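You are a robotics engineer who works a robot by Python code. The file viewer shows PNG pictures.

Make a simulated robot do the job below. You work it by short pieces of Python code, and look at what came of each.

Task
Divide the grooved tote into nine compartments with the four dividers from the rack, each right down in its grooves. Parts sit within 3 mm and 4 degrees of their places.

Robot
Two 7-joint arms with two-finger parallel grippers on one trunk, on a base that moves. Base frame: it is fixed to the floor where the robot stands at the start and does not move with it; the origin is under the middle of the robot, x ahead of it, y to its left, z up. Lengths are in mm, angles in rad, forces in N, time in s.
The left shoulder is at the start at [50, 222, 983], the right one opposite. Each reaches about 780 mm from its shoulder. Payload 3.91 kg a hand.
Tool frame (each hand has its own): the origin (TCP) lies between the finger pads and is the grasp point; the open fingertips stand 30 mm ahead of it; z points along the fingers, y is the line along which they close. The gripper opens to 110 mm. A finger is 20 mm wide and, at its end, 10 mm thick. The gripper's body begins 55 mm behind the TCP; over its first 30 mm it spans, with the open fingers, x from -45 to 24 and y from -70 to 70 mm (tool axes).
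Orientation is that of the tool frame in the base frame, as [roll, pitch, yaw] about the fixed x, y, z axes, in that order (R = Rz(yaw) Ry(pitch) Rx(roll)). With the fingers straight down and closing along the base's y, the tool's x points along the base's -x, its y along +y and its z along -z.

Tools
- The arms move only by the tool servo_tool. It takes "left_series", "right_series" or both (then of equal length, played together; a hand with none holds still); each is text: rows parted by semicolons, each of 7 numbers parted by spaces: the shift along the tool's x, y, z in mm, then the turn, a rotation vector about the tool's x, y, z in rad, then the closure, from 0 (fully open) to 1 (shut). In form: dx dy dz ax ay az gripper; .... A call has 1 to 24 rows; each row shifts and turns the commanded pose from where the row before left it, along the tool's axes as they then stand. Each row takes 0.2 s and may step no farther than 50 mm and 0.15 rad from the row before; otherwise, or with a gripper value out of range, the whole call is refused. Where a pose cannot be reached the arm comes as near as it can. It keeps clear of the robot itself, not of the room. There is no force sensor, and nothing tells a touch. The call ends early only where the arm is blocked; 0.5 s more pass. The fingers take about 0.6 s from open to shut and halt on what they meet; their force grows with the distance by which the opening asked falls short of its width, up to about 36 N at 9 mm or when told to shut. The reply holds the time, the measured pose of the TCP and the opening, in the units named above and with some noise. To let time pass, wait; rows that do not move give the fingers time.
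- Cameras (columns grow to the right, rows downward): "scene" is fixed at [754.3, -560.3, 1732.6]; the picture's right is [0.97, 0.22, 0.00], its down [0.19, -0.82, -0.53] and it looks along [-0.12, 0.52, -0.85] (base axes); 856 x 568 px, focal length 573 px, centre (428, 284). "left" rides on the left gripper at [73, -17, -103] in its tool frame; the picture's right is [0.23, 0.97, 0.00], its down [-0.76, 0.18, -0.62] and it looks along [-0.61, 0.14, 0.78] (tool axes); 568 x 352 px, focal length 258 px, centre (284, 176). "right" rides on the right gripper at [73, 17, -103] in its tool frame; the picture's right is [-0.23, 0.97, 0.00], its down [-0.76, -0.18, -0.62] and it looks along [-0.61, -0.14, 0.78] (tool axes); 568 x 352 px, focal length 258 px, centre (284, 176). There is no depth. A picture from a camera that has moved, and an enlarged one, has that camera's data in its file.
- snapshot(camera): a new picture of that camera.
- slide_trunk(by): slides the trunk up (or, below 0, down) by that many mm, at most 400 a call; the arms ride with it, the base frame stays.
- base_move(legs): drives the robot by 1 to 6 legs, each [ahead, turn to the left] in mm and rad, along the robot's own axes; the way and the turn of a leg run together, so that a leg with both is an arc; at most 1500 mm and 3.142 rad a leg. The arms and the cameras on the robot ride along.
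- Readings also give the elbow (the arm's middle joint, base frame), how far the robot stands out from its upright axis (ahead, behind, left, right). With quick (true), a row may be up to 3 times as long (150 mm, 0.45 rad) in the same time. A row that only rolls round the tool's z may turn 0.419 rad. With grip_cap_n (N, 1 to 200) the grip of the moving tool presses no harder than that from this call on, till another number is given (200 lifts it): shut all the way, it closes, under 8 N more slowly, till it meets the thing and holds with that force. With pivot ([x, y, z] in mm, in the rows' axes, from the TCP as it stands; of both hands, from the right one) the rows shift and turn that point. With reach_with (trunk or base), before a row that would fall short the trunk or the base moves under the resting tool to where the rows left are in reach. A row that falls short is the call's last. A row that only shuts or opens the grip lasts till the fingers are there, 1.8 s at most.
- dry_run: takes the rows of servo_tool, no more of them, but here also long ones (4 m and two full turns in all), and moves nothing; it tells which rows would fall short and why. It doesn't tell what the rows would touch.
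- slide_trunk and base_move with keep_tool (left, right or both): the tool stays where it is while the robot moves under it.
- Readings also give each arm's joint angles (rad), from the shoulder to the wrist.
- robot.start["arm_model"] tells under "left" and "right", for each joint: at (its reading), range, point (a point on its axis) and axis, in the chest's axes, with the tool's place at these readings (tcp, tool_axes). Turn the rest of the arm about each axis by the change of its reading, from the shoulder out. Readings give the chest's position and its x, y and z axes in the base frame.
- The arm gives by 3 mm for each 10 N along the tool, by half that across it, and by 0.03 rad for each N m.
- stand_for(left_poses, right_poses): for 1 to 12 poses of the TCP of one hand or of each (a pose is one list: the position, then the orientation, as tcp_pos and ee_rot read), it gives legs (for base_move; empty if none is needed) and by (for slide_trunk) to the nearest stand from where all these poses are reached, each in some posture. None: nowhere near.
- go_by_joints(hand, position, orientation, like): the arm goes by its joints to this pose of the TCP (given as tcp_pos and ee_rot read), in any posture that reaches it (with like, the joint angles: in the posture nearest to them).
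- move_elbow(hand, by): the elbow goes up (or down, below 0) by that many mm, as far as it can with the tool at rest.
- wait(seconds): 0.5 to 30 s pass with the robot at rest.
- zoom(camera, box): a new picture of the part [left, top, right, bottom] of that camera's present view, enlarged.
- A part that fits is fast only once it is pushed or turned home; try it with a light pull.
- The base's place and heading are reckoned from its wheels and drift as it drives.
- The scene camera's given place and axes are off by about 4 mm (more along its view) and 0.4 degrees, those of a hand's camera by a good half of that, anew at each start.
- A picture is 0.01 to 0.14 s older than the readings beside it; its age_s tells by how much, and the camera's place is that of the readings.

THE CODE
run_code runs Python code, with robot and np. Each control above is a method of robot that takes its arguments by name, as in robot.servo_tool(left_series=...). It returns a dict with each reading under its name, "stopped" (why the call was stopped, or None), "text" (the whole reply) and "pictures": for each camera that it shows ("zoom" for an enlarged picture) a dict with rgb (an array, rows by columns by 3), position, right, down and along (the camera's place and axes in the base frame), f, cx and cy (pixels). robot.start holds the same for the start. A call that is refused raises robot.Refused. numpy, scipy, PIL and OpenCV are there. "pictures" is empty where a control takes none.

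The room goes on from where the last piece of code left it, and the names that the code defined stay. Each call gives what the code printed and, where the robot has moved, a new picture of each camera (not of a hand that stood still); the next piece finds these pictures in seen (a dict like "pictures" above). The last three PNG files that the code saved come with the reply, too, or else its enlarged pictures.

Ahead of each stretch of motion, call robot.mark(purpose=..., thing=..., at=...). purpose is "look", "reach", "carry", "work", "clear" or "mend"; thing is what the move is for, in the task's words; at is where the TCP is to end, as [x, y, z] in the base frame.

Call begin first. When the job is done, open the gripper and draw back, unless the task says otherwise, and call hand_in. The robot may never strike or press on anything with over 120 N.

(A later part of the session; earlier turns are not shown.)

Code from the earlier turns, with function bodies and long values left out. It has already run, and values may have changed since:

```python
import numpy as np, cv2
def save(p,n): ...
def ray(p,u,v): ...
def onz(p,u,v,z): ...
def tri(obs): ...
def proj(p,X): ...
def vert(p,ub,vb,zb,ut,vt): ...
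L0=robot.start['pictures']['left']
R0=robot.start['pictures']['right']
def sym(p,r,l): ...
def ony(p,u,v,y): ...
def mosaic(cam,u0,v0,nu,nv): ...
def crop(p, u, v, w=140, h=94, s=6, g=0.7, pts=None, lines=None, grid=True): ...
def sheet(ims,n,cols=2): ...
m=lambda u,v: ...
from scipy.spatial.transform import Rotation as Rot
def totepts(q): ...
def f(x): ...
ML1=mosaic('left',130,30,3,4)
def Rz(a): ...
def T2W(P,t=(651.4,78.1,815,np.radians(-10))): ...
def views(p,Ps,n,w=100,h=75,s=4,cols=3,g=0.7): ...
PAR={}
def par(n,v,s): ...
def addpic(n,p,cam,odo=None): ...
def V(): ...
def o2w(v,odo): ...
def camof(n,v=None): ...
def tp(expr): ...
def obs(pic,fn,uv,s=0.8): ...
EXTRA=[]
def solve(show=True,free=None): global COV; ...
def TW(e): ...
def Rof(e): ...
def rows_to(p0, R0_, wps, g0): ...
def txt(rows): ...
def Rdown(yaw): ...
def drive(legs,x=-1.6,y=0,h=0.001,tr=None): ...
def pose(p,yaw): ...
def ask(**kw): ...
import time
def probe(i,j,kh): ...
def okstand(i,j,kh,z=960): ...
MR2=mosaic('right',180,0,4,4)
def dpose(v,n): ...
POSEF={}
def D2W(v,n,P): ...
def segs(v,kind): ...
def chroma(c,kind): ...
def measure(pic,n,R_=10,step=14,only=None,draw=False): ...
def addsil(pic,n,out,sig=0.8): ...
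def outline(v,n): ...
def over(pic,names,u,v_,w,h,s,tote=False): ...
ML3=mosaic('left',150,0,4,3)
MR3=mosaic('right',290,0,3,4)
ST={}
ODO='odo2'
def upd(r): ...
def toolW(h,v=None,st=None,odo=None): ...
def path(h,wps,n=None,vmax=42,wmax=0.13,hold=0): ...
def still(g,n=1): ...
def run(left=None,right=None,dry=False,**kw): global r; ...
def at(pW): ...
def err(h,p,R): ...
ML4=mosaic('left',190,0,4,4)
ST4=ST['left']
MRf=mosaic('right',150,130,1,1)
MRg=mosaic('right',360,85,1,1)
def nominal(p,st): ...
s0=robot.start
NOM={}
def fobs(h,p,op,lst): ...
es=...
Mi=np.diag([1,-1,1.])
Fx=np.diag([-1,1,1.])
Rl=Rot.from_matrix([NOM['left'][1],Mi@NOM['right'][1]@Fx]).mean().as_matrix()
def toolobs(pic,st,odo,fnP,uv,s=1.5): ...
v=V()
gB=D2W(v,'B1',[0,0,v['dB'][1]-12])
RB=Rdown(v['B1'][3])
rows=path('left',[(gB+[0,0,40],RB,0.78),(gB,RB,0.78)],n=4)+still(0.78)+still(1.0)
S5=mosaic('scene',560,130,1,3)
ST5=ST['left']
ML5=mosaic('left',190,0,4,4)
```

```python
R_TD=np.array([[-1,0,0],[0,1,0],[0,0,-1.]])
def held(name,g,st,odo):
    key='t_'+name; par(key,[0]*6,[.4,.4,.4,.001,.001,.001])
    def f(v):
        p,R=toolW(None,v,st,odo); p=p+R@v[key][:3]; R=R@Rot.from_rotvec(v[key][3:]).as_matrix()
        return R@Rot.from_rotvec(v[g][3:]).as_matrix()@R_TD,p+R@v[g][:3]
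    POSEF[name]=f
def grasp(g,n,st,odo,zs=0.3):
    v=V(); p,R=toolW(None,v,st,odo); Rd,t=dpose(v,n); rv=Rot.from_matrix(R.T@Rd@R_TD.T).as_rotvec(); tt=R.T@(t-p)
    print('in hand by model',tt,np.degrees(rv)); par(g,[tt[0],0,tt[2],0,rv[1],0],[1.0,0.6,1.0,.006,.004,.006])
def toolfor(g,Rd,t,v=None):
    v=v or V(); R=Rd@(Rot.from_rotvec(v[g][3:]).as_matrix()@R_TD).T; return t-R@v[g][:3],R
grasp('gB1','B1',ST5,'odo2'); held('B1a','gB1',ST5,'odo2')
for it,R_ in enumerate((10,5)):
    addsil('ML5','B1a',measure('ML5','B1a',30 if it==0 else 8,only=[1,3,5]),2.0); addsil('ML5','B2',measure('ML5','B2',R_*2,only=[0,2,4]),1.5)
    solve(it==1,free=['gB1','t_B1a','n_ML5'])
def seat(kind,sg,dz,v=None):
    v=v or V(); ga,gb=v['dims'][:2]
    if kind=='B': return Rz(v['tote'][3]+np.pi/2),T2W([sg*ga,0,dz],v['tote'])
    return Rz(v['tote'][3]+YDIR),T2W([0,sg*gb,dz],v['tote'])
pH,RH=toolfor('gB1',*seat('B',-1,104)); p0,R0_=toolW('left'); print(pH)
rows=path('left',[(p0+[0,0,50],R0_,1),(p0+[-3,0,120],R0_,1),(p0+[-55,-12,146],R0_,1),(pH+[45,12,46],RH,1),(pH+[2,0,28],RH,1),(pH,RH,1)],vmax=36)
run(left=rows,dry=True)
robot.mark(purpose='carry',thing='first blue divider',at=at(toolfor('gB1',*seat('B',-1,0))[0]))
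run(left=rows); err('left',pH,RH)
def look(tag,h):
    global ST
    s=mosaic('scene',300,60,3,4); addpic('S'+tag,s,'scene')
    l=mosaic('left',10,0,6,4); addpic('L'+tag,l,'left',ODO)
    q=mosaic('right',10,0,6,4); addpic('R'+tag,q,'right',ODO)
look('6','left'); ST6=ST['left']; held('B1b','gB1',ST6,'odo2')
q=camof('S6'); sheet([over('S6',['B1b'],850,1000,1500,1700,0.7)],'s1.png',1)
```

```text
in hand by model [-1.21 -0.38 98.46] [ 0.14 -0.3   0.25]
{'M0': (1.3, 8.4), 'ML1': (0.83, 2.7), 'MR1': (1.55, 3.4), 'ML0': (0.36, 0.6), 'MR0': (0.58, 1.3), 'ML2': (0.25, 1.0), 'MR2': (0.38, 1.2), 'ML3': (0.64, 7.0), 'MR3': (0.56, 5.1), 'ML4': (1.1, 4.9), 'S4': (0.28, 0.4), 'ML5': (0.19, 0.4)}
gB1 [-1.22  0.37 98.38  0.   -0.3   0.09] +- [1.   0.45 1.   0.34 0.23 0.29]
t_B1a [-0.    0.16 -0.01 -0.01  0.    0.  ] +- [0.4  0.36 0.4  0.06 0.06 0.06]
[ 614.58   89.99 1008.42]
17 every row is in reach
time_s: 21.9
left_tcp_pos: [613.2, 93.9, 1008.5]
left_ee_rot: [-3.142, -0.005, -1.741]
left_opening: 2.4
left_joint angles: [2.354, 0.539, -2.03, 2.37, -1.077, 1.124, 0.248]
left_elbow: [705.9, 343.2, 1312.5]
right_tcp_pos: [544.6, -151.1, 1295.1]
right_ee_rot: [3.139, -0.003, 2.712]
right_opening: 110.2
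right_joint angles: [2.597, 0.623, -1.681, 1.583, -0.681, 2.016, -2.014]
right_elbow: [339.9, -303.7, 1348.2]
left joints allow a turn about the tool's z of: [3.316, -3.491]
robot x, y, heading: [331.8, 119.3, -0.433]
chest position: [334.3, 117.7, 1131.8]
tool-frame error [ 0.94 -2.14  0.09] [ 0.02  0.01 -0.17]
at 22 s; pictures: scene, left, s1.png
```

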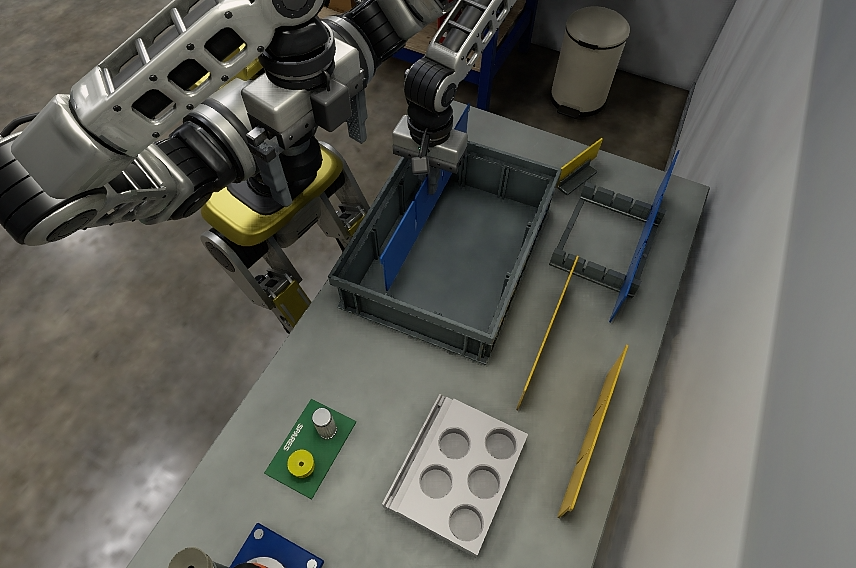

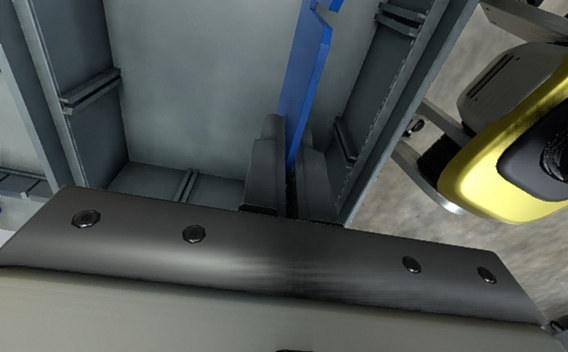

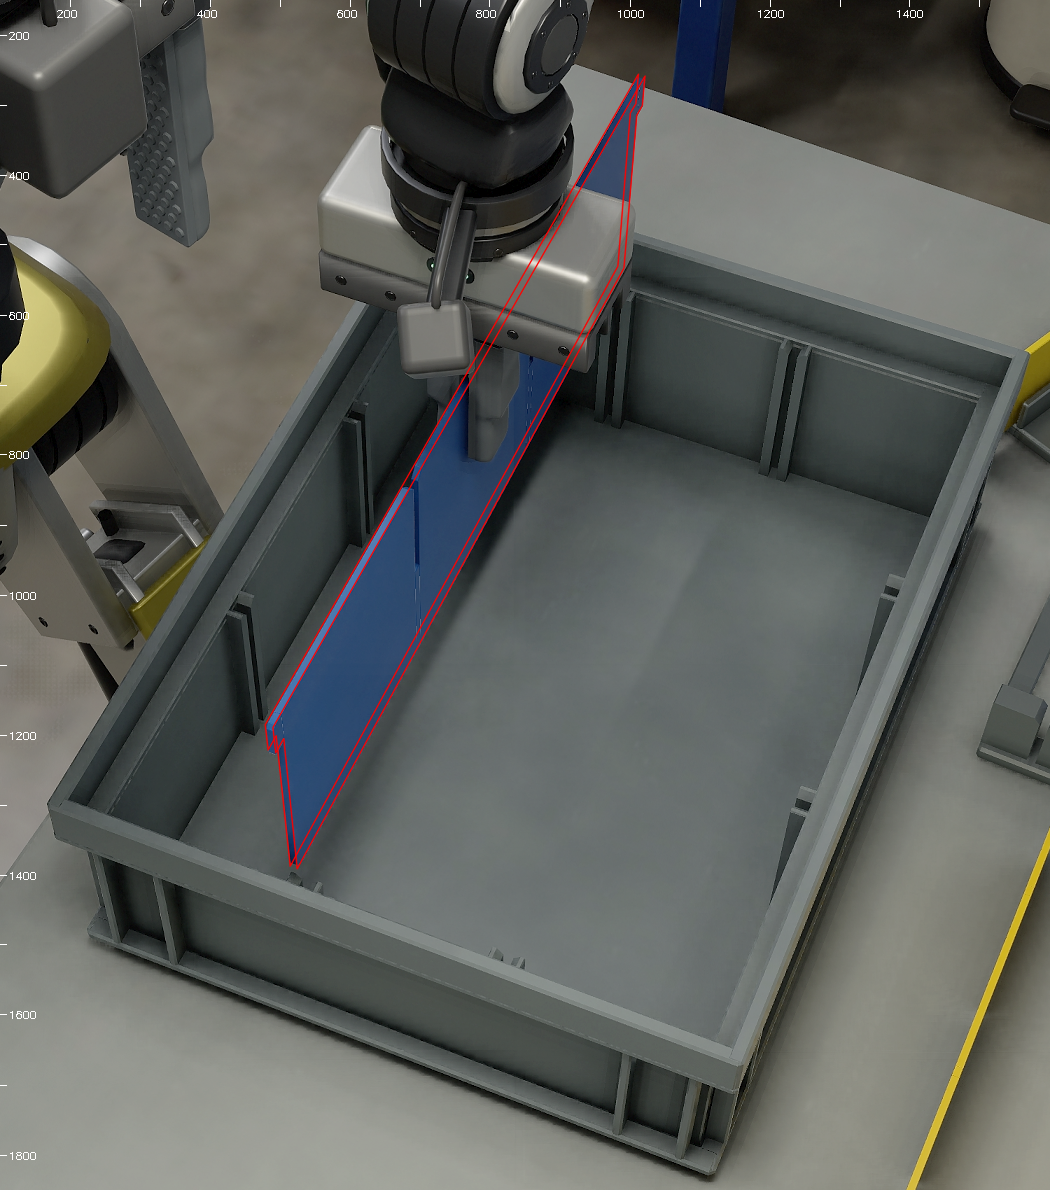

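```python
def tie(pic,name,h,st,odo):
    key='t_'+name
    def e(v):
        p,R=toolW(None,v,st,odo); p=p+R@v[key][:3]; R=R@Rot.from_rotvec(v[key][3:]).as_matrix()
        t,Rc=NOM[h]; c=v[h]; t=t+Rc@c[:3]; Rc=Rc@Rot.from_rotvec(c[3:]).as_matrix()
        q=camof(pic,v); Rq=np.array([q['right'],q['down'],q['along']]).T
        return np.r_[(p+R@t-q['position'])/0.15,Rot.from_matrix((R@Rc).T@Rq).as_rotvec()/0.0004]
    EXTRA.append(e)
tie('L6','B1b','left',ST6,'odo2'); tie('ML5','B1a','left',ST5,'odo2')
for n in ('Y1','Y2','B2'): addsil('R6',n,measure('R6',n,10))
solve(False,free=['n_R6'])
for pic in ('S6','R6','L6'):
    o=measure(pic,'B1b',20 if pic=='L6' else 10); print(pic,[(x[0],round(x[5],1)) for x in o])
views(camof('L6'),TW('[[fa,gb,0],[fa,gb,hc],[ga,fb,0],[-fa,gb,0],[-fa,gb,hc],[-fa,-gb,0],[-fa,-gb,hc],[fa+wd,fb+wd,0]]'),'s1.png',w=133,h=100,s=3)
sheet([over('R6',['B1b'],2500,600,1600,1200,0.7)],'s2.png',1)
```

```text
S6 [(0, np.float64(-1.5)), (0, np.float64(-1.5)), (0, np.float64(-1.4)), (0, np.float64(-1.3)), (0, np.float64(-1.2)), (0, np.float64(-1.2)), (1, np.float64(1.4)), (1, np.float64(1.4)), (1, np.float64(1.5)), (1, np.float64(1.3)), (1, np.float64(1.2)), (1, np.float64(1.3)), (2, np.float64(-1.1)), (2, np.float64(-1.2)), (2, np.float64(-1.1)), (3, np.float64(1.3)), (3, np.float64(1.4)), (3, np.float64(1.6)), (3, np.float64(1.5)), (3, np.float64(1.5)), (3, np.float64(1.5)), (4, np.float64(-1.1)), (4, np.float64(-1.2)), (4, np.float64(-1.1)), (4, np.float64(-1.1)), (5, np.float64(1.4)), (5, np.float64(1.5)), (6, np.float64(-0.8)), (6, np.float64(-0.8)), (6, np.float64(-0.7)), (6, np.float64(-0.9)), (6, np.float64(-0.9)), (6, np.float64(-1.1)), (7, np.float64(-0.6)), (9, np.float64(0.4)), (9, np.float64(0.4)), (9, np.float64(0.5)), (10, np.float64(0.4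)), (11, np.float64(1.0))]
R6 [(0, np.float64(1.4)), (0, np.float64(1.4)), (0, np.float64(1.5)), (0, np.float64(1.5)), (1, np.float64(-2.0)), (1, np.float64(-1.9)), (1, np.float64(-1.9)), (6, np.float64(1.8)), (6, np.float64(2.8)), (6, np.float64(-2.9)), (6, np.float64(-3.0)), (7, np.float64(-0.9)), (8, np.float64(-1.8))]
L6 [(2, np.float64(-3.6)), (2, np.float64(-3.0)), (2, np.float64(-4.9)), (3, np.float64(1.8)), (3, np.float64(1.6)), (3, np.float64(1.3)), (3, np.float64(1.2))]
at 22 s; pictures: s1.png, s2.png
```

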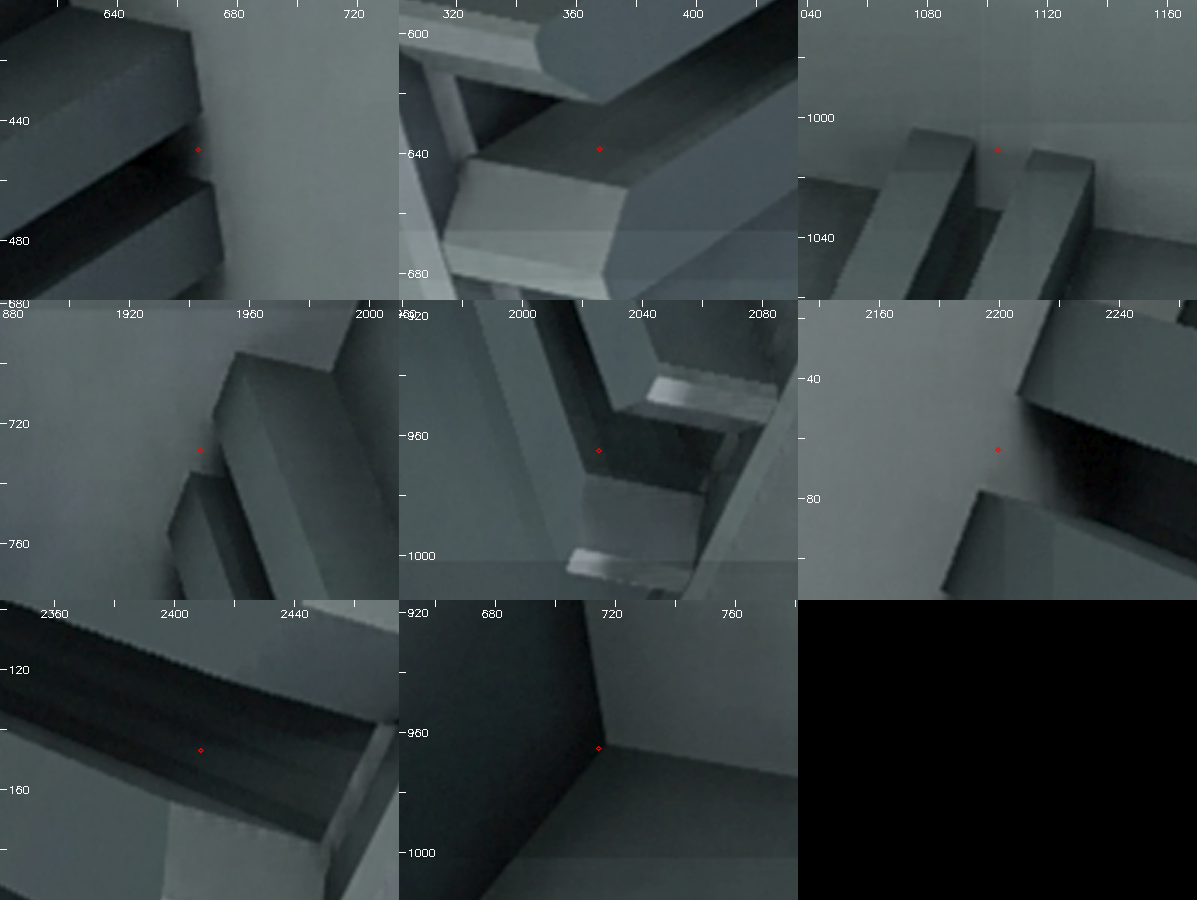

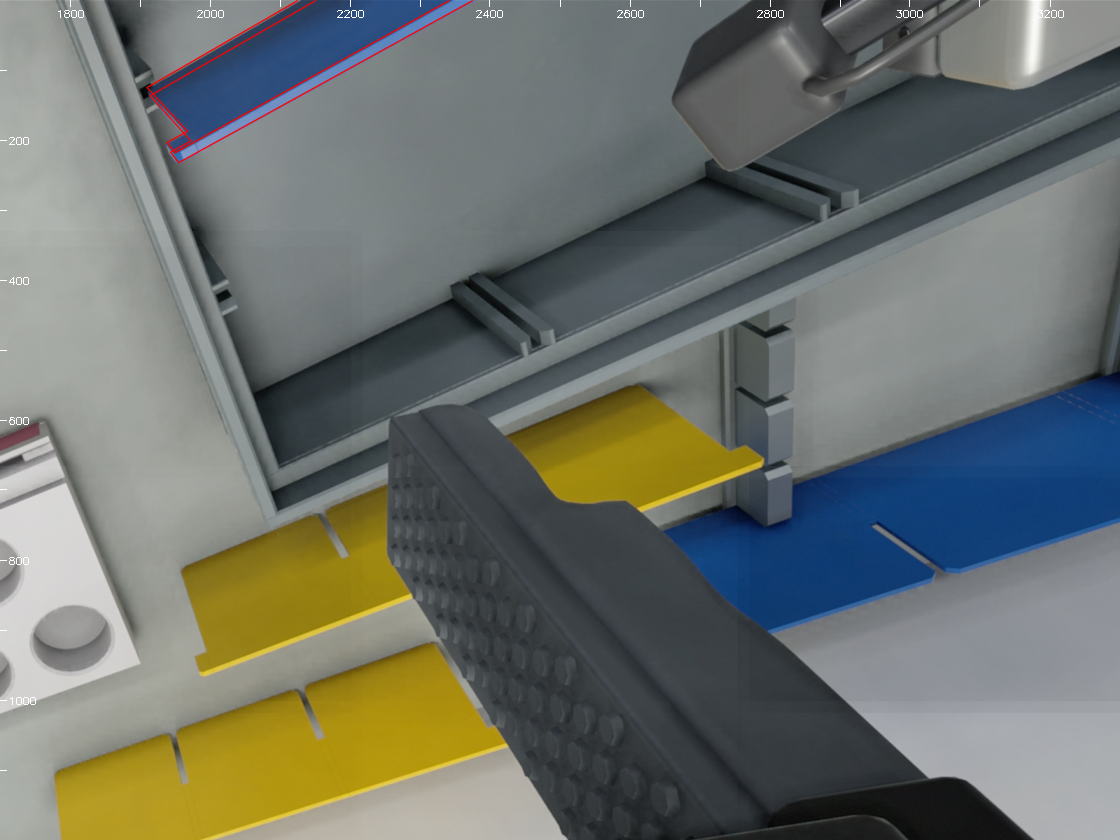

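```python
obs('L6',tp('[[fa,gb-gw,0],[fa,gb+gw,0],[fa,gb-gw,hc],[fa,gb+gw,hc],[ga-gw,fb,0],[ga+gw,fb,0],[-fa,gb-gw,0],[-fa,gb+gw,0],[-fa,gb-gw,hc],[-fa,gb+gw,hc],[-fa,-gb-gw,0],[-fa,-gb+gw,0],[-fa,-gb+gw,hc],[fa+wd,fb+wd,0]]'),
 [(668.5,437),(672,461),(369,623.5),(377,651.5),(1114,1010.5),(1095.5,1007),(1947.5,717),(1940.5,736),(2031,951.5),(2021,972),(2206,45),(2193,77.5),(2399,164.5),(717,963.5)],1.5)
addsil('S6','B1b',measure('S6','B1b',6)); addsil('R6','B1b',measure('R6','B1b',6,only=[0,1,7,8])); addsil('L6','B1b',measure('L6','B1b',12,only=[3]),1.5)
t0=time.time(); solve(); print(time.time()-t0)
def report(name,kind,sg):
    v=V(); Rs,ts=seat(kind,sg,0,v); L,H=v['d'+kind][:2]
    P=(D2W(v,name,[[-L,0,0],[L,0,0],[-L,0,H],[L,0,H]])-ts)@Rs-np.array([[-L,0,0],[L,0,0],[-L,0,H],[L,0,H]])
    print('offsets (along, across, up) bottom-, bottom+, top-, top+\n',P)
report('B1b','B',-1)
def close(pic,name,Ps,w=133,h=100,s=4.5):
    q=camof(pic); return [crop(q,*proj(q,X),w=w,h=h,s=s,lines=[proj(q,l) for l in outline(V(),name)] if name else None) for X in Ps]
v=V();L=v['dB'][0]
sheet(close('S6',None,D2W(v,'B1b',[[-L,0,0],[L,0,0]]))+close('R6',None,D2W(v,'B1b',[[-L,0,30]]))+close('R6','B1b',D2W(v,'B1b',[[-L,0,50]])),'s1.png')
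```

```text
{'M0': (1.31, 8.4), 'ML1': (0.83, 2.7), 'MR1': (1.55, 3.4), 'ML0': (0.35, 0.6), 'MR0': (0.57, 1.3), 'ML2': (0.25, 1.0), 'MR2': (0.38, 1.2), 'ML3': (0.64, 6.9), 'MR3': (0.56, 5.0), 'ML4': (1.1, 4.9), 'S4': (0.29, 0.4), 'ML5': (0.15, 0.2), 'R6': (0.65, 6.6), 'L6': (0.43, 1.1), 'S6': (0.15, 0.5)}
scene [  2.93  -1.13 -10.24  -0.23   0.23  -0.31] +- [1.03 0.71 0.9  0.03 0.04 0.05]
left [-0.71  0.47  4.69  0.11  0.17  0.06] +- [0.13 0.37 0.52 0.04 0.04 0.04]
right [-0.22 -1.63  3.73  0.15  0.09 -0.04] +- [0.16 0.39 0.54 0.04 0.05 0.04]
tote [658.39  83.17 805.9   -9.85] +- [0.52 0.5  0.71 0.06]
dims [ 44.74  61.26 127.06 177.07  87.61   2.22 143.83 193.93 113.29   6.9 ] +- [0.06 0.06 0.12 0.15 0.13 0.03 0.14 0.16 0.19 0.13]
odo1 [ 0.49 -1.02 -0.24] +- [0.67 0.72 0.07]
dB [182.71 109.69 189.6   93.25   3.09   2.2   52.  ] +- [0.17 0.17 0.19 0.19 0.04 0.6  5.  ]
dY [132.79 109.67 139.69  93.23   3.13   2.2   52.  ] +- [0.11 0.16 0.14 0.18 0.04 0.6  5.  ]
Y1 [862.23 -73.71 799.85  78.23  -0.06  -0.01] +- [0.67 0.63 0.72 0.06 0.03 0.02]
Y2 [ 952.77 -230.25  799.9    76.86   -0.06   -0.  ] +- [0.79 0.71 0.74 0.06 0.04 0.02]
B1 [979.8  185.82 807.61  76.72  -0.17  -0.01] +- [0.71 0.77 0.73 0.06 0.05 0.03]
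B2 [1018.69  176.68  807.73   76.72   -0.14    0.01] +- [0.74 0.8  0.74 0.06 0.05 0.03]
odo2 [-0.52 -1.76 -0.2 ] +- [0.56 0.54 0.05]
fing [ 9.65 29.71  0.93] +- [0.07 0.57 0.12]
t_S4 [ 0.02  0.08  0.02 -0.    0.    0.  ] +- [0.35 0.3  0.36 0.06 0.06 0.06]
gB1 [-0.99 -0.09 98.33  0.07 -0.24  0.03] +- [0.31 0.16 0.64 0.06 0.1  0.06]
t_B1a [-0.11  0.42 -0.23 -0.    0.07  0.02] +- [0.28 0.3  0.29 0.05 0.05 0.05]
t_B1b [-0.21  0.12  0.72 -0.02  0.04  0.01] +- [0.25 0.22 0.27 0.04 0.04 0.04]
21.15174961090088
offsets (along, across, up) bottom-, bottom+, top-, top+
 [[  0.9    2.36 103.83]
 [  0.9    1.43 103.26]
 [  1.07   2.43 103.82]
 [  1.07   1.5  103.26]]
at 22 s; pictures: s1.png
```

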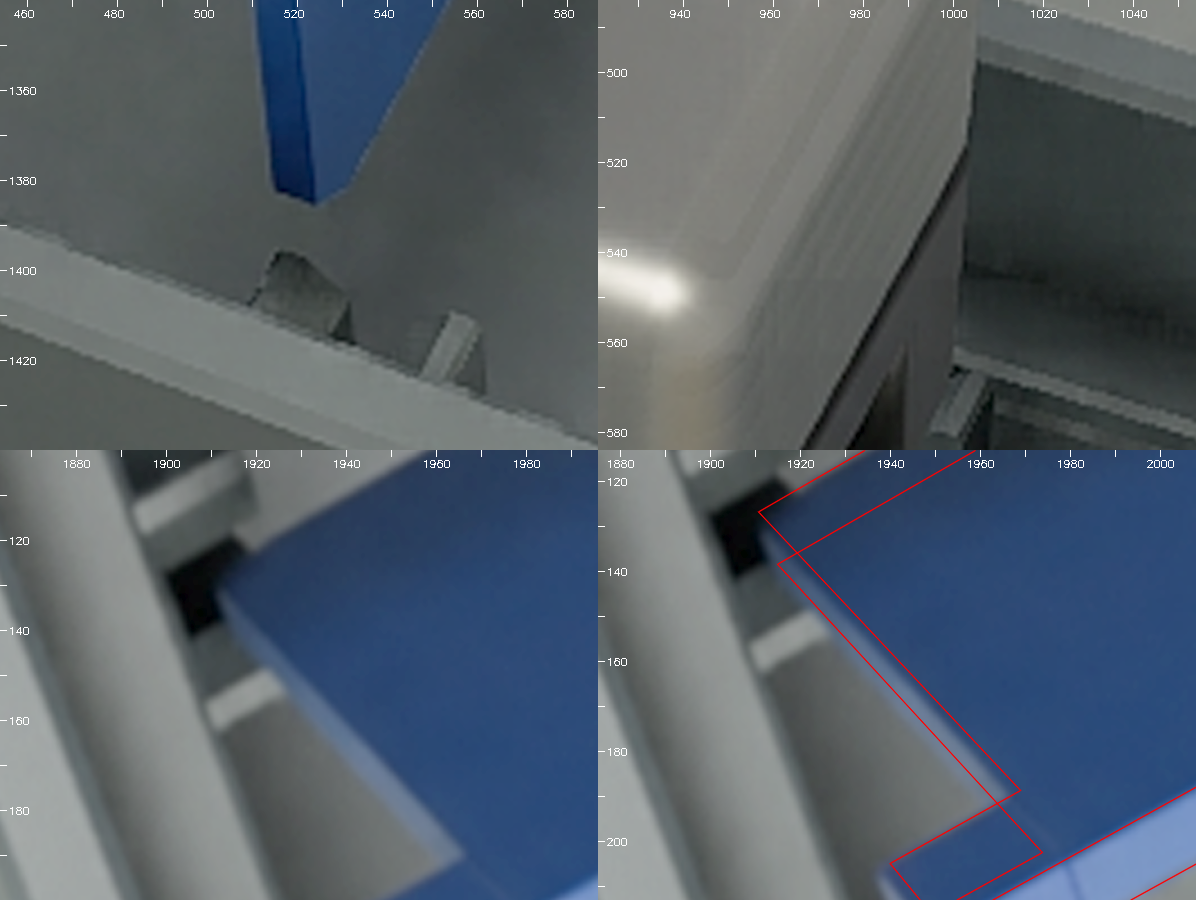

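```python
def refine(h,name):
    x=V()['t_'+name]; p,R=ST[h]; ST[h]=(p+R@x[:3],R@Rot.from_rotvec(x[3:]).as_matrix())
def down(h,g,kind,sg,dzs,grip=1.0):
    p0,R0_=toolW(h); wps=[(*toolfor(g,*seat(kind,sg,dz)),grip,1) for dz in dzs]; return rows_to(p0,R0_,wps,grip)
refine('left','B1b')
rows=down('left','gB1','B',-1,[100,96,90,83,76]); run(left=rows); err('left',*toolfor('gB1',*seat('B',-1,76)))
def check(tag,name,g,h,kind,sg,segsS=None,free=None):
    look(tag,h); st=ST[h]; held(name,g,st,ODO); tie(('L' if h=='left' else 'R')+tag,name,h,st,ODO)
    for R_ in (10,5):
        addsil('S'+tag,name,measure('S'+tag,name,R_,only=segsS)); solve(False,free=['t_'+name,g,'n_'+('L' if h=='left' else 'R')+tag])
    print([(x[0],round(float(x[5]),1)) for x in measure('S'+tag,name,5,only=segsS)][::3]); report(name,kind,sg); print(V()[g][:3],np.degrees(V()[g][3:]))
check('7','B1c','gB1','left','B',-1,segsS=[0,1,2,3,4,5,6,7,9,10])
v=V(); sheet(close('S7',None,TW('[[-ga,-fb,hc],[-ga,fb,hc]]'))+close('R7',None,TW('[[-ga,-fb,hc+20]]'))+close('S7',None,TW('[[ga,fb,hc]]')),'s1.png')
```

```text
time_s: 23.3
left_tcp_pos: [617.0, 93.6, 980.7]
left_ee_rot: [3.137, -0.005, -1.739]
left_opening: 2.4
left_joint angles: [2.295, 0.511, -2.087, 2.381, -1.176, 1.066, 0.288]
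left_elbow: [713.8, 328.4, 1303.1]
right_tcp_pos: [544.5, -150.9, 1295.1]
right_ee_rot: [3.139, -0.003, 2.712]
right_opening: 110.2
right_joint angles: [2.597, 0.623, -1.681, 1.583, -0.681, 2.016, -2.014]
right_elbow: [339.9, -303.7, 1348.2]
left joints allow a turn about the tool's z of: [3.316, -3.316]
robot x, y, heading: [331.8, 119.3, -0.433]
chest position: [334.3, 117.9, 1131.8]
tool-frame error [1.18 1.95 0.48] [ 0.19 -0.05 -0.03]
[(0, -0.4), (0, -0.3), (1, -0.2), (1, -0.0), (2, -0.0), (3, -0.2), (3, -0.2), (4, 0.7), (4, -0.1), (6, -0.0), (6, 0.2), (7, 0.4), (9, -0.2)]
offsets (along, across, up) bottom-, bottom+, top-, top+
 [[ 0.81 -0.61 76.21]
 [ 0.81 -0.65 76.21]
 [ 0.81 -1.13 76.21]
 [ 0.81 -1.18 76.21]]
[-0.96 -0.05 98.36] [ 0.05 -0.26  0.03]
at 23 s; pictures: scene, left, s1.png
```

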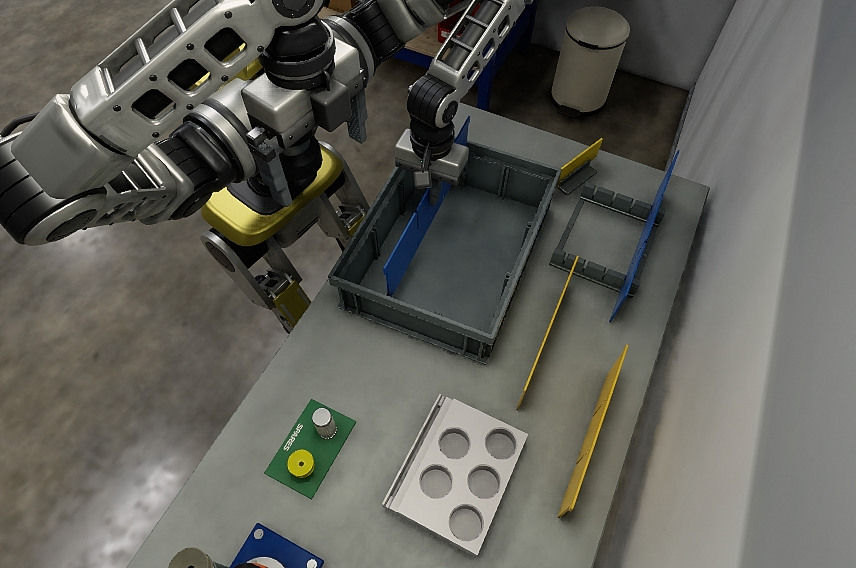

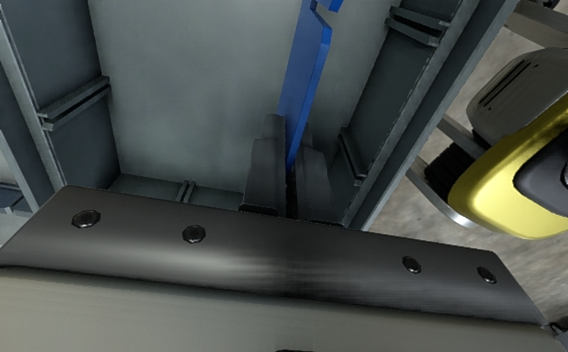

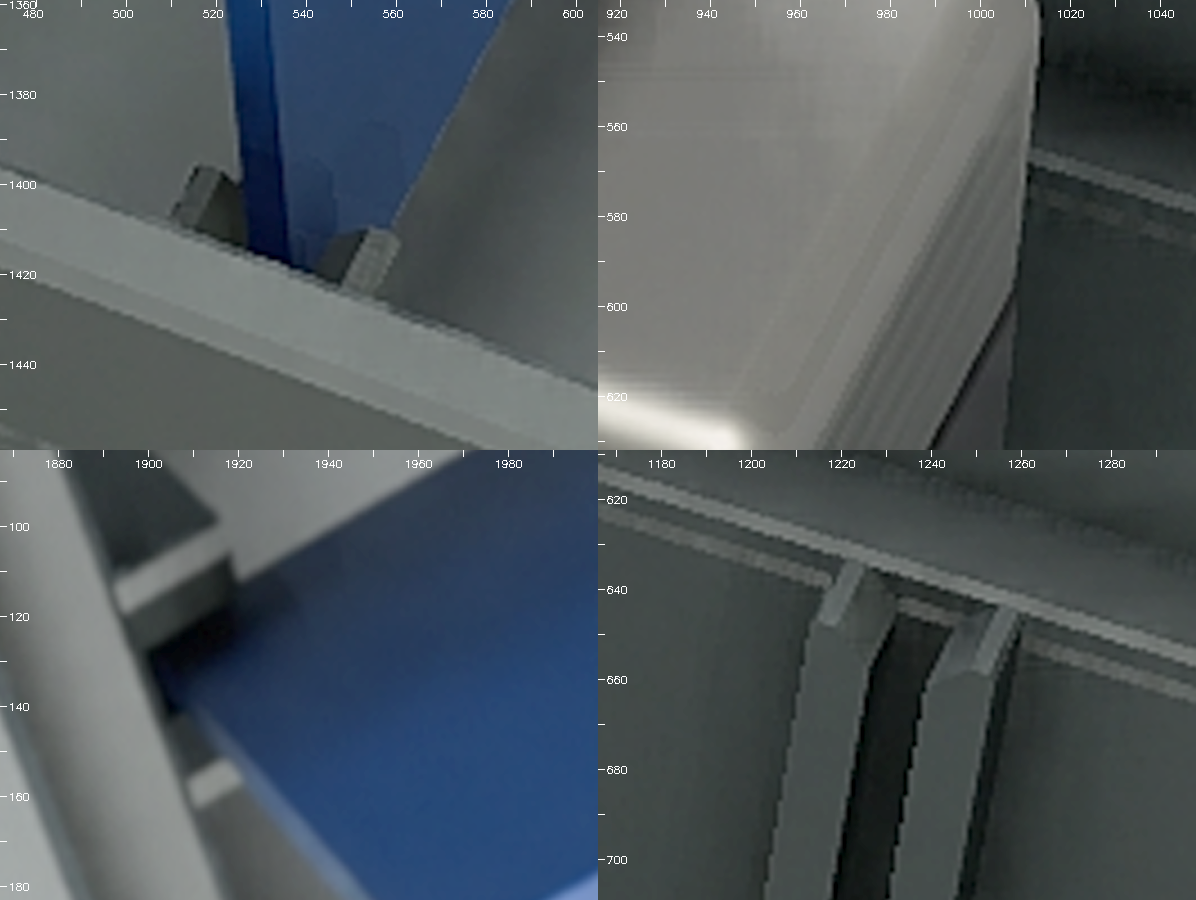

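```python
def slide(dzs,corr,g=1.0):
    # straight down in world, with sideways tool-frame correction in first row
    rows=[np.r_[0,0,d,0,0,0,g] for d in dzs]; rows[0][:2]=corr[:2]; return rows
def slideW(h,steps,corr,g=1.0):
    p0,R0_=toolW(h); dz=R0_.T@[0,0,-1.]; rows=[np.r_[dz*d,0,0,0,g] for d in steps]; rows[0][:2]+=corr; return rows
run(left=slideW('left',[10,16,18,16,11,7.5],[0.6,1.2])); err('left',*toolfor('gB1',*seat('B',-1,0)))
check('8','B1d','gB1','left','B',-1,segsS=[0,1,2,3,4,5,6,7,9,10])
v=V(); sheet(close('S8',None,TW('[[-ga,-fb,hc+15],[-ga,fb,hc+15]]'))+close('R8',None,TW('[[-ga,-fb,hc+20]]'))+close('S8',None,TW('[[-ga,fb,0]]')),'s1.png')
```

```text
time_s: 24.8
left_tcp_pos: [615.4, 91.8, 904.5]
left_ee_rot: [-3.141, -0.005, -1.738]
left_opening: 2.4
left_joint angles: [2.142, 0.382, -2.265, 2.379, -1.485, 0.888, 0.468]
left_elbow: [733.9, 285.2, 1273.3]
right_tcp_pos: [544.9, -150.6, 1296.2]
right_ee_rot: [3.139, -0.003, 2.712]
right_opening: 110.2
right_joint angles: [2.595, 0.623, -1.681, 1.585, -0.682, 2.014, -2.014]
right_elbow: [339.9, -303.7, 1348.2]
left joints allow a turn about the tool's z of: [3.491, -2.618]
robot x, y, heading: [331.8, 119.3, -0.433]
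chest position: [333.0, 117.4, 1132.6]
tool-frame error [-0.92  0.69  0.23] [-0.08 -0.03  0.04]
[(0, -0.0), (0, -0.2), (1, -0.1), (2, -0.4), (3, 0.3), (3, -0.5), (4, -0.8), (5, -0.5), (9, -1.6), (10, 3.0)]
offsets (along, across, up) bottom-, bottom+, top-, top+
 [[-2.25 -0.79 -0.29]
 [-2.25  0.01 -1.71]
 [-1.82 -0.75 -0.29]
 [-1.82  0.05 -1.71]]
[-0.81  0.02 98.61] [ 0.03 -0.16  0.  ]
at 25 s; pictures: scene, left, s1.png
```

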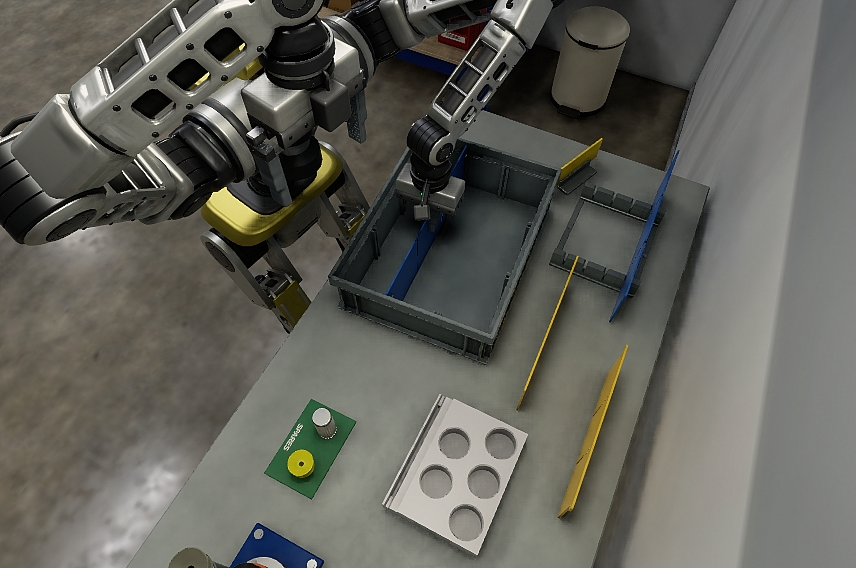

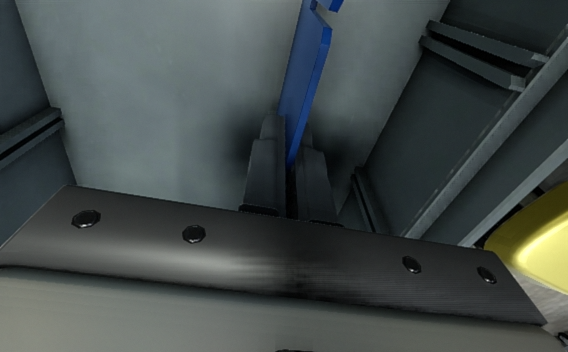

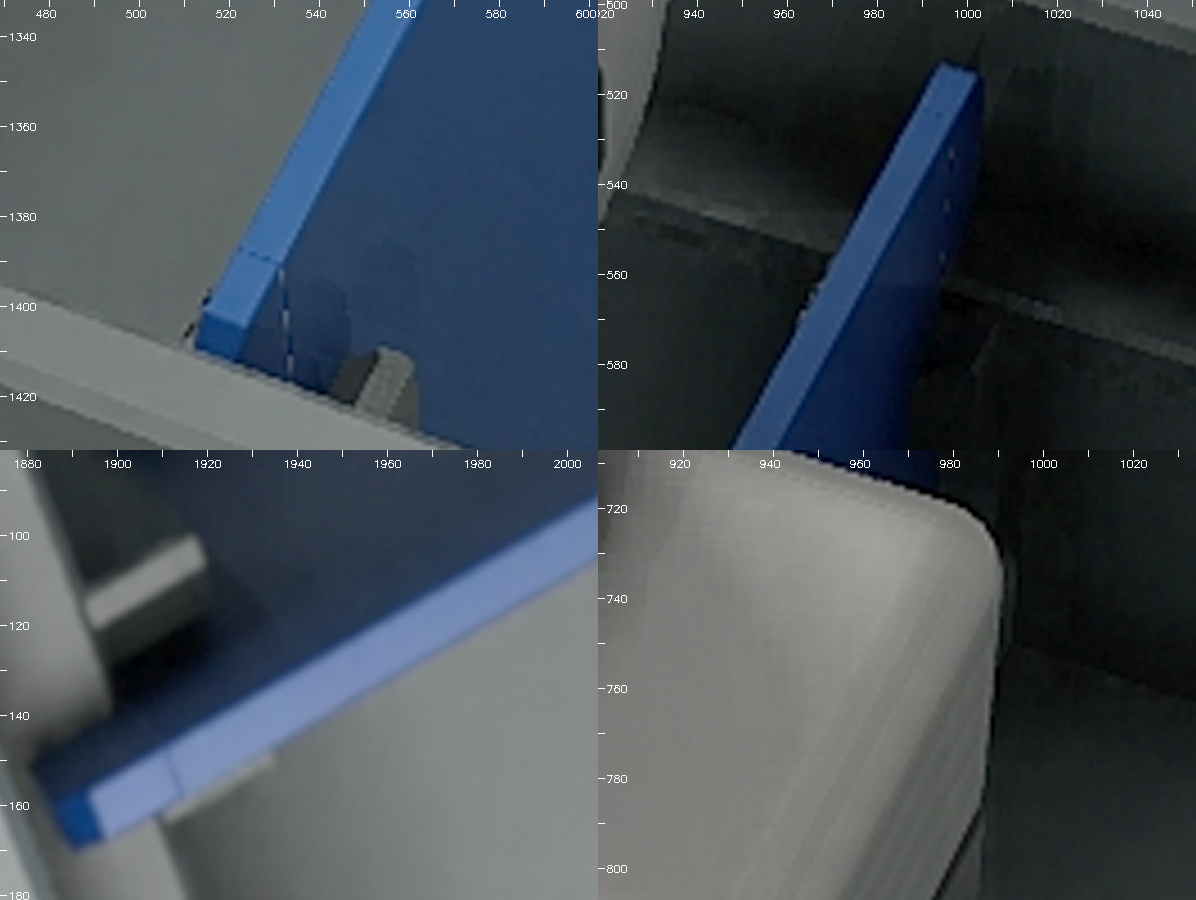

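```python
addsil('S8','B1d',measure('S8','B1d',5,only=[0,1,2,3,4]))
obs('S8',lambda v:D2W(v,'B1d',[[-v['dB'][0],0,v['dB'][1]],[v['dB'][0],0,v['dB'][1]]]),[(527,1389),(991,524)])
solve(False,free=['t_B1d','gB1','n_L8']); report('B1d','B',-1)
def seatpts(kind,sg,P,v=None):
    Rs,ts=seat(kind,sg,0,v); return np.asarray(P,float)@Rs.T+ts
v=V(); L,H=v['dB'][:2]; print(proj(camof('S8'),seatpts('B',-1,[[-L,0,H],[L,0,H]])), proj(camof('R8'),seatpts('B',-1,[[-L,0,H]])))
```

```text
offsets (along, across, up) bottom-, bottom+, top-, top+
 [[-1.04 -0.85 -0.02]
 [-1.04 -0.72  0.06]
 [-1.06 -0.77 -0.02]
 [-1.06 -0.64  0.06]]
[[ 525.81 1384.79]
 [ 991.52  522.7 ]] [[1922.17  143.4 ]]
at 25 s; pictures: none, as the robot has not moved
```

```python
v=V(); gB=D2W(v,'B2',[0,0,v['dB'][1]-12]); RB=Rdown(v['B2'][3]); p0,R0_=toolW('left')
robot.mark(purpose='clear',thing='first blue divider',at=at(p0+[0,0,70]))
run(left=still(0.78))
robot.mark(purpose='reach',thing='second blue divider in the rack',at=at(gB))
rows=path('left',[(p0+[0,0,45],R0_,0.78),(p0+[25,5,88],R0_,0.78),(gB+[-40,-8,90],RB,0.78),(gB+[0,0,60],RB,0.78)])
run(left=rows,dry=True); run(left=rows); err('left',gB+[0,0,60],RB)
look('9','left'); ST9=ST['left']
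par('tote2',PAR['tote'][0],[3,3,.01,.02])
o=measure('L9','B2',25); print([(x[0],round(float(x[5]),1)) for x in o])
views(camof('S9'),TW('[[-ga,fb,0],[ga,fb,0],[ga,fb,hc],[-ra,-rb,hr],[ra,-rb,hr],[ra,rb,hr]]'),'s1.png')
del PAR['tote2']
```

```text
time_s: 25.9
left_tcp_pos: [615.3, 91.2, 901.4]
left_ee_rot: [3.141, -0.006, -1.738]
left_opening: 24.6
left_joint angles: [2.136, 0.379, -2.271, 2.379, -1.497, 0.883, 0.475]
left_elbow: [734.6, 284.5, 1271.8]
right_tcp_pos: [545.2, -150.8, 1296.4]
right_ee_rot: [3.139, -0.003, 2.712]
right_opening: 110.2
right_joint angles: [2.597, 0.623, -1.681, 1.583, -0.681, 2.016, -2.014]
right_elbow: [339.9, -303.7, 1348.2]
left joints allow a turn about the tool's z of: [3.491, -2.618]
robot x, y, heading: [331.8, 119.2, -0.433]
chest position: [333.4, 117.1, 1132.5]
14 every row is in reach
time_s: 29.3
left_tcp_pos: [1019.6, 182.8, 966.7]
left_ee_rot: [-3.138, 0.002, -1.797]
left_opening: 24.6
left_joint angles: [1.799, 0.543, -2.091, 0.744, -1.145, 1.452, -1.244]
left_elbow: [765.6, 318.4, 1181.3]
right_tcp_pos: [545.2, -150.6, 1296.4]
right_ee_rot: [3.139, -0.003, 2.712]
right_opening: 110.2
right_joint angles: [2.595, 0.625, -1.681, 1.587, -0.682, 2.012, -2.014]
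right_elbow: [342.0, -304.7, 1348.0]
left joints allow a turn about the tool's z of: [1.745, -4.363]
robot x, y, heading: [331.8, 119.3, -0.433]
chest position: [332.4, 117.6, 1132.1]
tool-frame error [2.23 0.35 1.27] [-0.21  0.11  0.11]
[(2, -13.4), (2, -12.7), (2, -12.1), (2, -11.1), (2, -10.1), (2, -10.0), (3, 8.0), (3, 7.7), (3, 7.5), (3, 7.1), (3, 6.8), (3, 6.6), (4, -9.1), (5, 6.3), (5, 15.4), (5, 5.1), (5, 0.2), (5, -3.3), (9, -8.0)]
at 29 s; pictures: scene, left, s1.png
```

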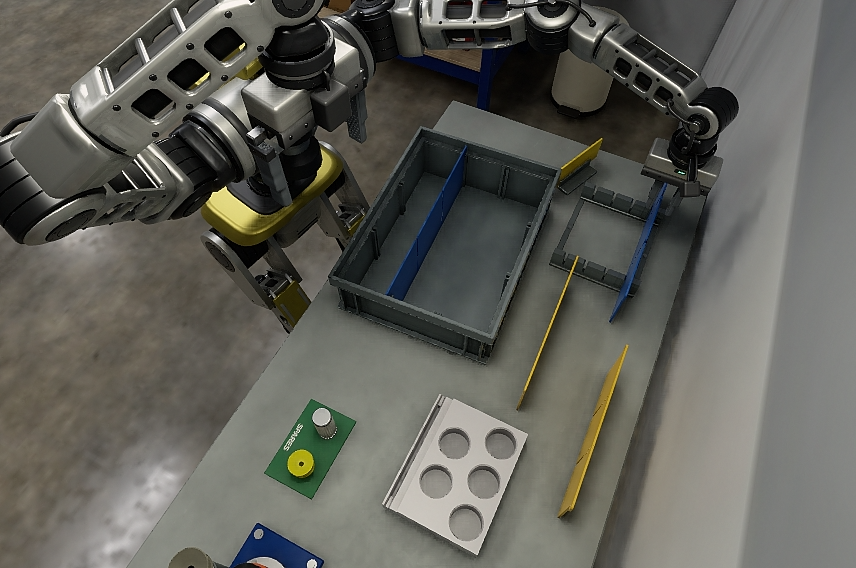

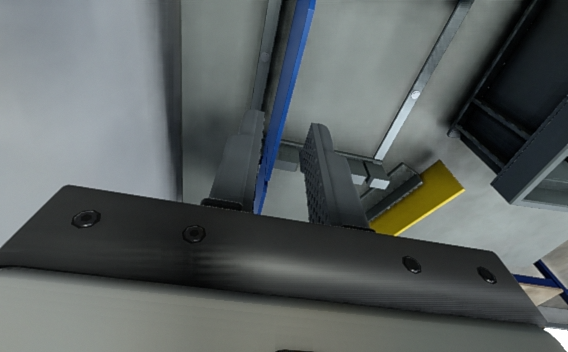

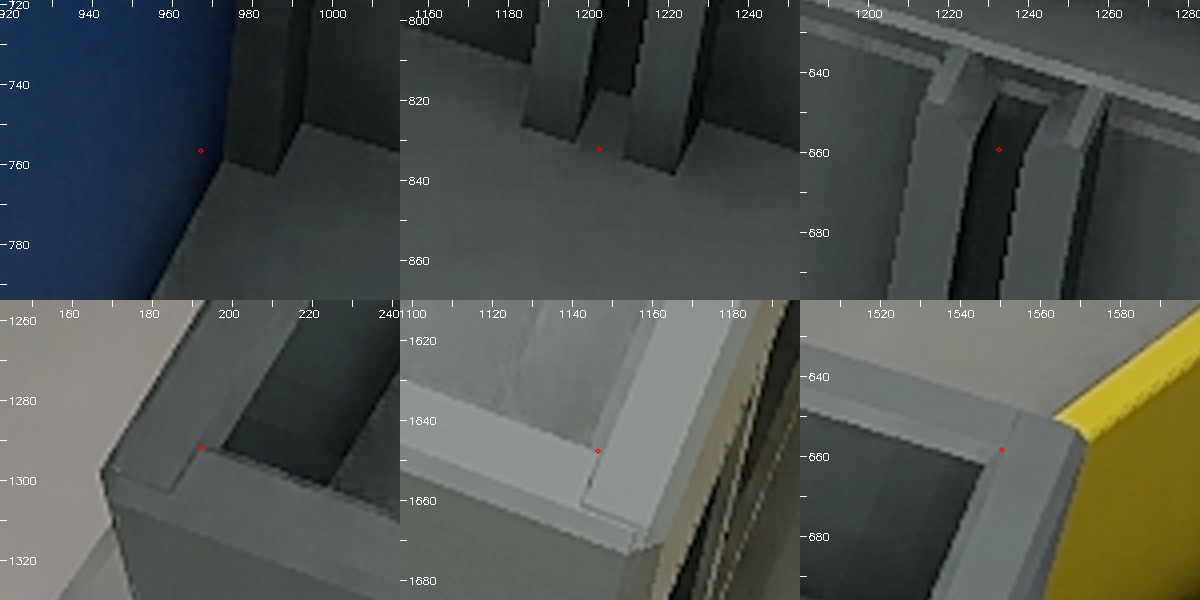

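```python
def here(tag,h):
    pic=('L' if h=='left' else 'R')+tag; par('t_H'+tag,[0]*6,[.4,.4,.4,.001,.001,.001]); tie(pic,'H'+tag,h,ST[h],ODO); return pic
pic=here('9','left'); addsil(pic,'B2',measure(pic,'B2',25,only=[2,3]),1.5); solve(False,free=['t_H9','n_L9']); print(V()['t_H9']); refine('left','H9')
err('left',gB+[0,0,60],RB)
p0,R0_=toolW('left')
rows=path('left',[(gB+[0,0,35],R0_,0.78),(gB,R0_,0.78)],n=4)+still(0.78)+still(1.0)
run(left=rows); err('left',gB,RB); ST10=ST['left']
look('10','left')
grasp('gB2','B2',ST10,'odo2'); held('B2a','gB2',ST10,'odo2'); tie('L10','B2a','left',ST10,'odo2')
save(seen['left'],'s1.png')
```

```text
[ 0.04  0.48 -0.74 -0.    0.   -0.  ]
tool-frame error [ 2.2  -0.13  2.01] [-0.2   0.07  0.12]
time_s: 31.2
left_tcp_pos: [1018.2, 179.9, 904.6]
left_ee_rot: [-3.138, 0.003, -1.797]
left_opening: 2.3
left_joint angles: [1.682, 0.534, -2.086, 0.738, -1.162, 1.34, -1.237]
left_elbow: [768.0, 317.6, 1150.6]
right_tcp_pos: [545.3, -150.8, 1296.3]
right_ee_rot: [3.139, -0.003, 2.712]
right_opening: 110.2
right_joint angles: [2.595, 0.625, -1.681, 1.587, -0.682, 2.012, -2.014]
right_elbow: [342.0, -304.7, 1348.0]
left joints allow a turn about the tool's z of: [1.745, -4.363]
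robot x, y, heading: [331.8, 119.2, -0.433]
chest position: [332.4, 117.5, 1132.1]
tool-frame error [-0.91 -0.37 -0.82] [-0.21  0.17  0.11]
in hand by model [-0.61 -0.26 96.87] [-0.07  0.18  0.11]
at 31 s; pictures: scene, left, s1.png
```

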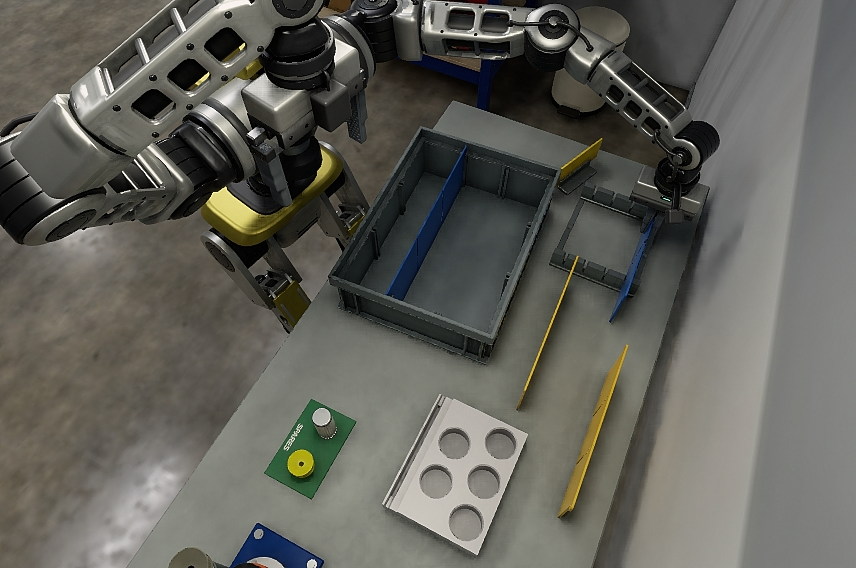

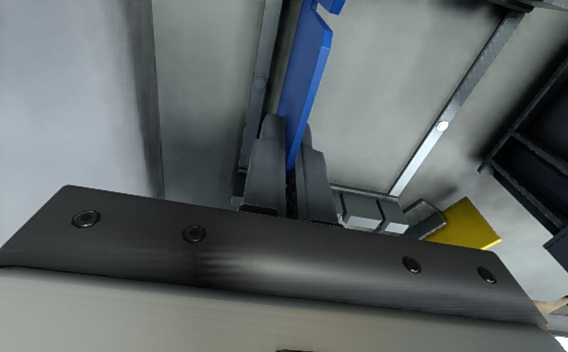

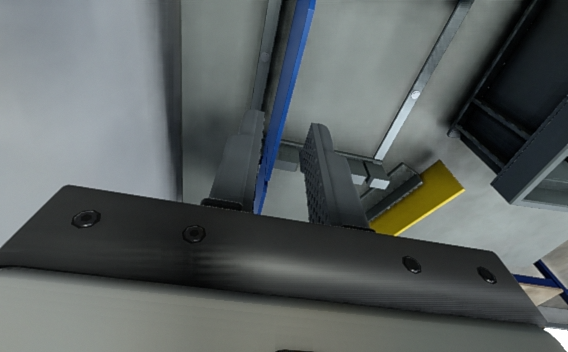

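```python
pH,RH=toolfor('gB2',*seat('B',1,103)); p0,R0_=toolW('left'); print(pH)
rows=path('left',[(p0+[0,0,50],R0_,1),(p0+[-10,2,115],R0_,1),(p0+[-60,-8,146],R0_,1),(pH+[45,12,46],RH,1),(pH+[2,0,28],RH,1),(pH,RH,1)],vmax=36)
run(left=rows,dry=True)
robot.mark(purpose='carry',thing='second blue divider',at=at(toolfor('gB2',*seat('B',1,0))[0]))
run(left=rows); err('left',pH,RH)
check('11','B2b','gB2','left','B',1,segsS=[0,1,2,3,4,5,6,7,9,10]); ST11=ST['left']
for n in ('Y1','Y2'): addsil('R11',n,measure('R11',n,10))
solve(False,free=['n_R11'])
for pic in ('R11','L11'):
    o=measure(pic,'B2b',20 if pic=='L11' else 10); print(pic,[(x[0],round(float(x[5]),1)) for x in o])
views(camof('L11'),TW('[[fa,gb,0],[fa,gb,hc],[fa,-gb,0],[fa,-gb,hc],[-fa,gb,hc],[-fa,-gb,hc]]'),'s1.png',w=133,h=100,s=3)
sheet([over('S11',['B2b'],1000,1000,1300,1700,0.55),over('R11',['B2b'],2400,500,1200,1000,0.55)],'s2.png',2)
```

```text
[ 702.31   74.62 1005.77]
15 every row is in reach
time_s: 34.7
left_tcp_pos: [705.3, 74.9, 1007.7]
left_ee_rot: [3.139, -0.002, -1.745]
left_opening: 2.3
left_joint angles: [2.232, 0.593, -2.079, 2.086, -1.127, 1.241, -0.042]
left_elbow: [724.9, 351.4, 1284.6]
right_tcp_pos: [545.4, -150.7, 1296.3]
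right_ee_rot: [3.139, -0.003, 2.712]
right_opening: 110.2
right_joint angles: [2.595, 0.625, -1.681, 1.588, -0.682, 2.012, -2.012]
right_elbow: [342.0, -304.7, 1348.0]
left joints allow a turn about the tool's z of: [2.967, -3.316]
robot x, y, heading: [331.8, 119.2, -0.433]
chest position: [332.5, 117.6, 1132.5]
tool-frame error [-2.12  2.72  1.93] [ 0.15 -0.29 -0.34]
[(0, -0.2), (0, 0.1), (1, -0.0), (1, 0.0), (2, 0.4), (3, -0.1), (4, -5.3), (5, -0.1), (6, -0.1), (6, 0.0)]
offsets (along, across, up) bottom-, bottom+, top-, top+
 [[ -2.15  -0.05 106.02]
 [ -2.16  -2.45 103.73]
 [ -1.46  -0.58 106.02]
 [ -1.48  -2.98 103.73]]
[-0.5   1.02 96.88] [-0.09  0.25 -0.01]
R11 [(0, -0.3), (0, -0.3), (0, -0.5), (0, 0.2), (0, -0.2), (0, -0.2), (1, 0.7), (1, 0.6), (1, 0.5), (1, 0.5), (1, 0.4), (1, 0.4), (2, -0.0), (2, -0.1), (3, 0.3), (3, 0.3), (3, 0.2), (3, 0.2), (3, 0.2), (3, 0.3), (6, -1.6), (6, -1.6), (6, -1.4), (6, -1.0), (6, -0.9), (6, -0.7), (7, 0.5), (8, 3.0)]
L11 [(2, -14.5), (2, -13.0), (2, -14.8), (3, 10.0), (3, 9.5), (3, 9.1), (3, 8.7)]
at 35 s; pictures: scene, left, s1.png, s2.png
```

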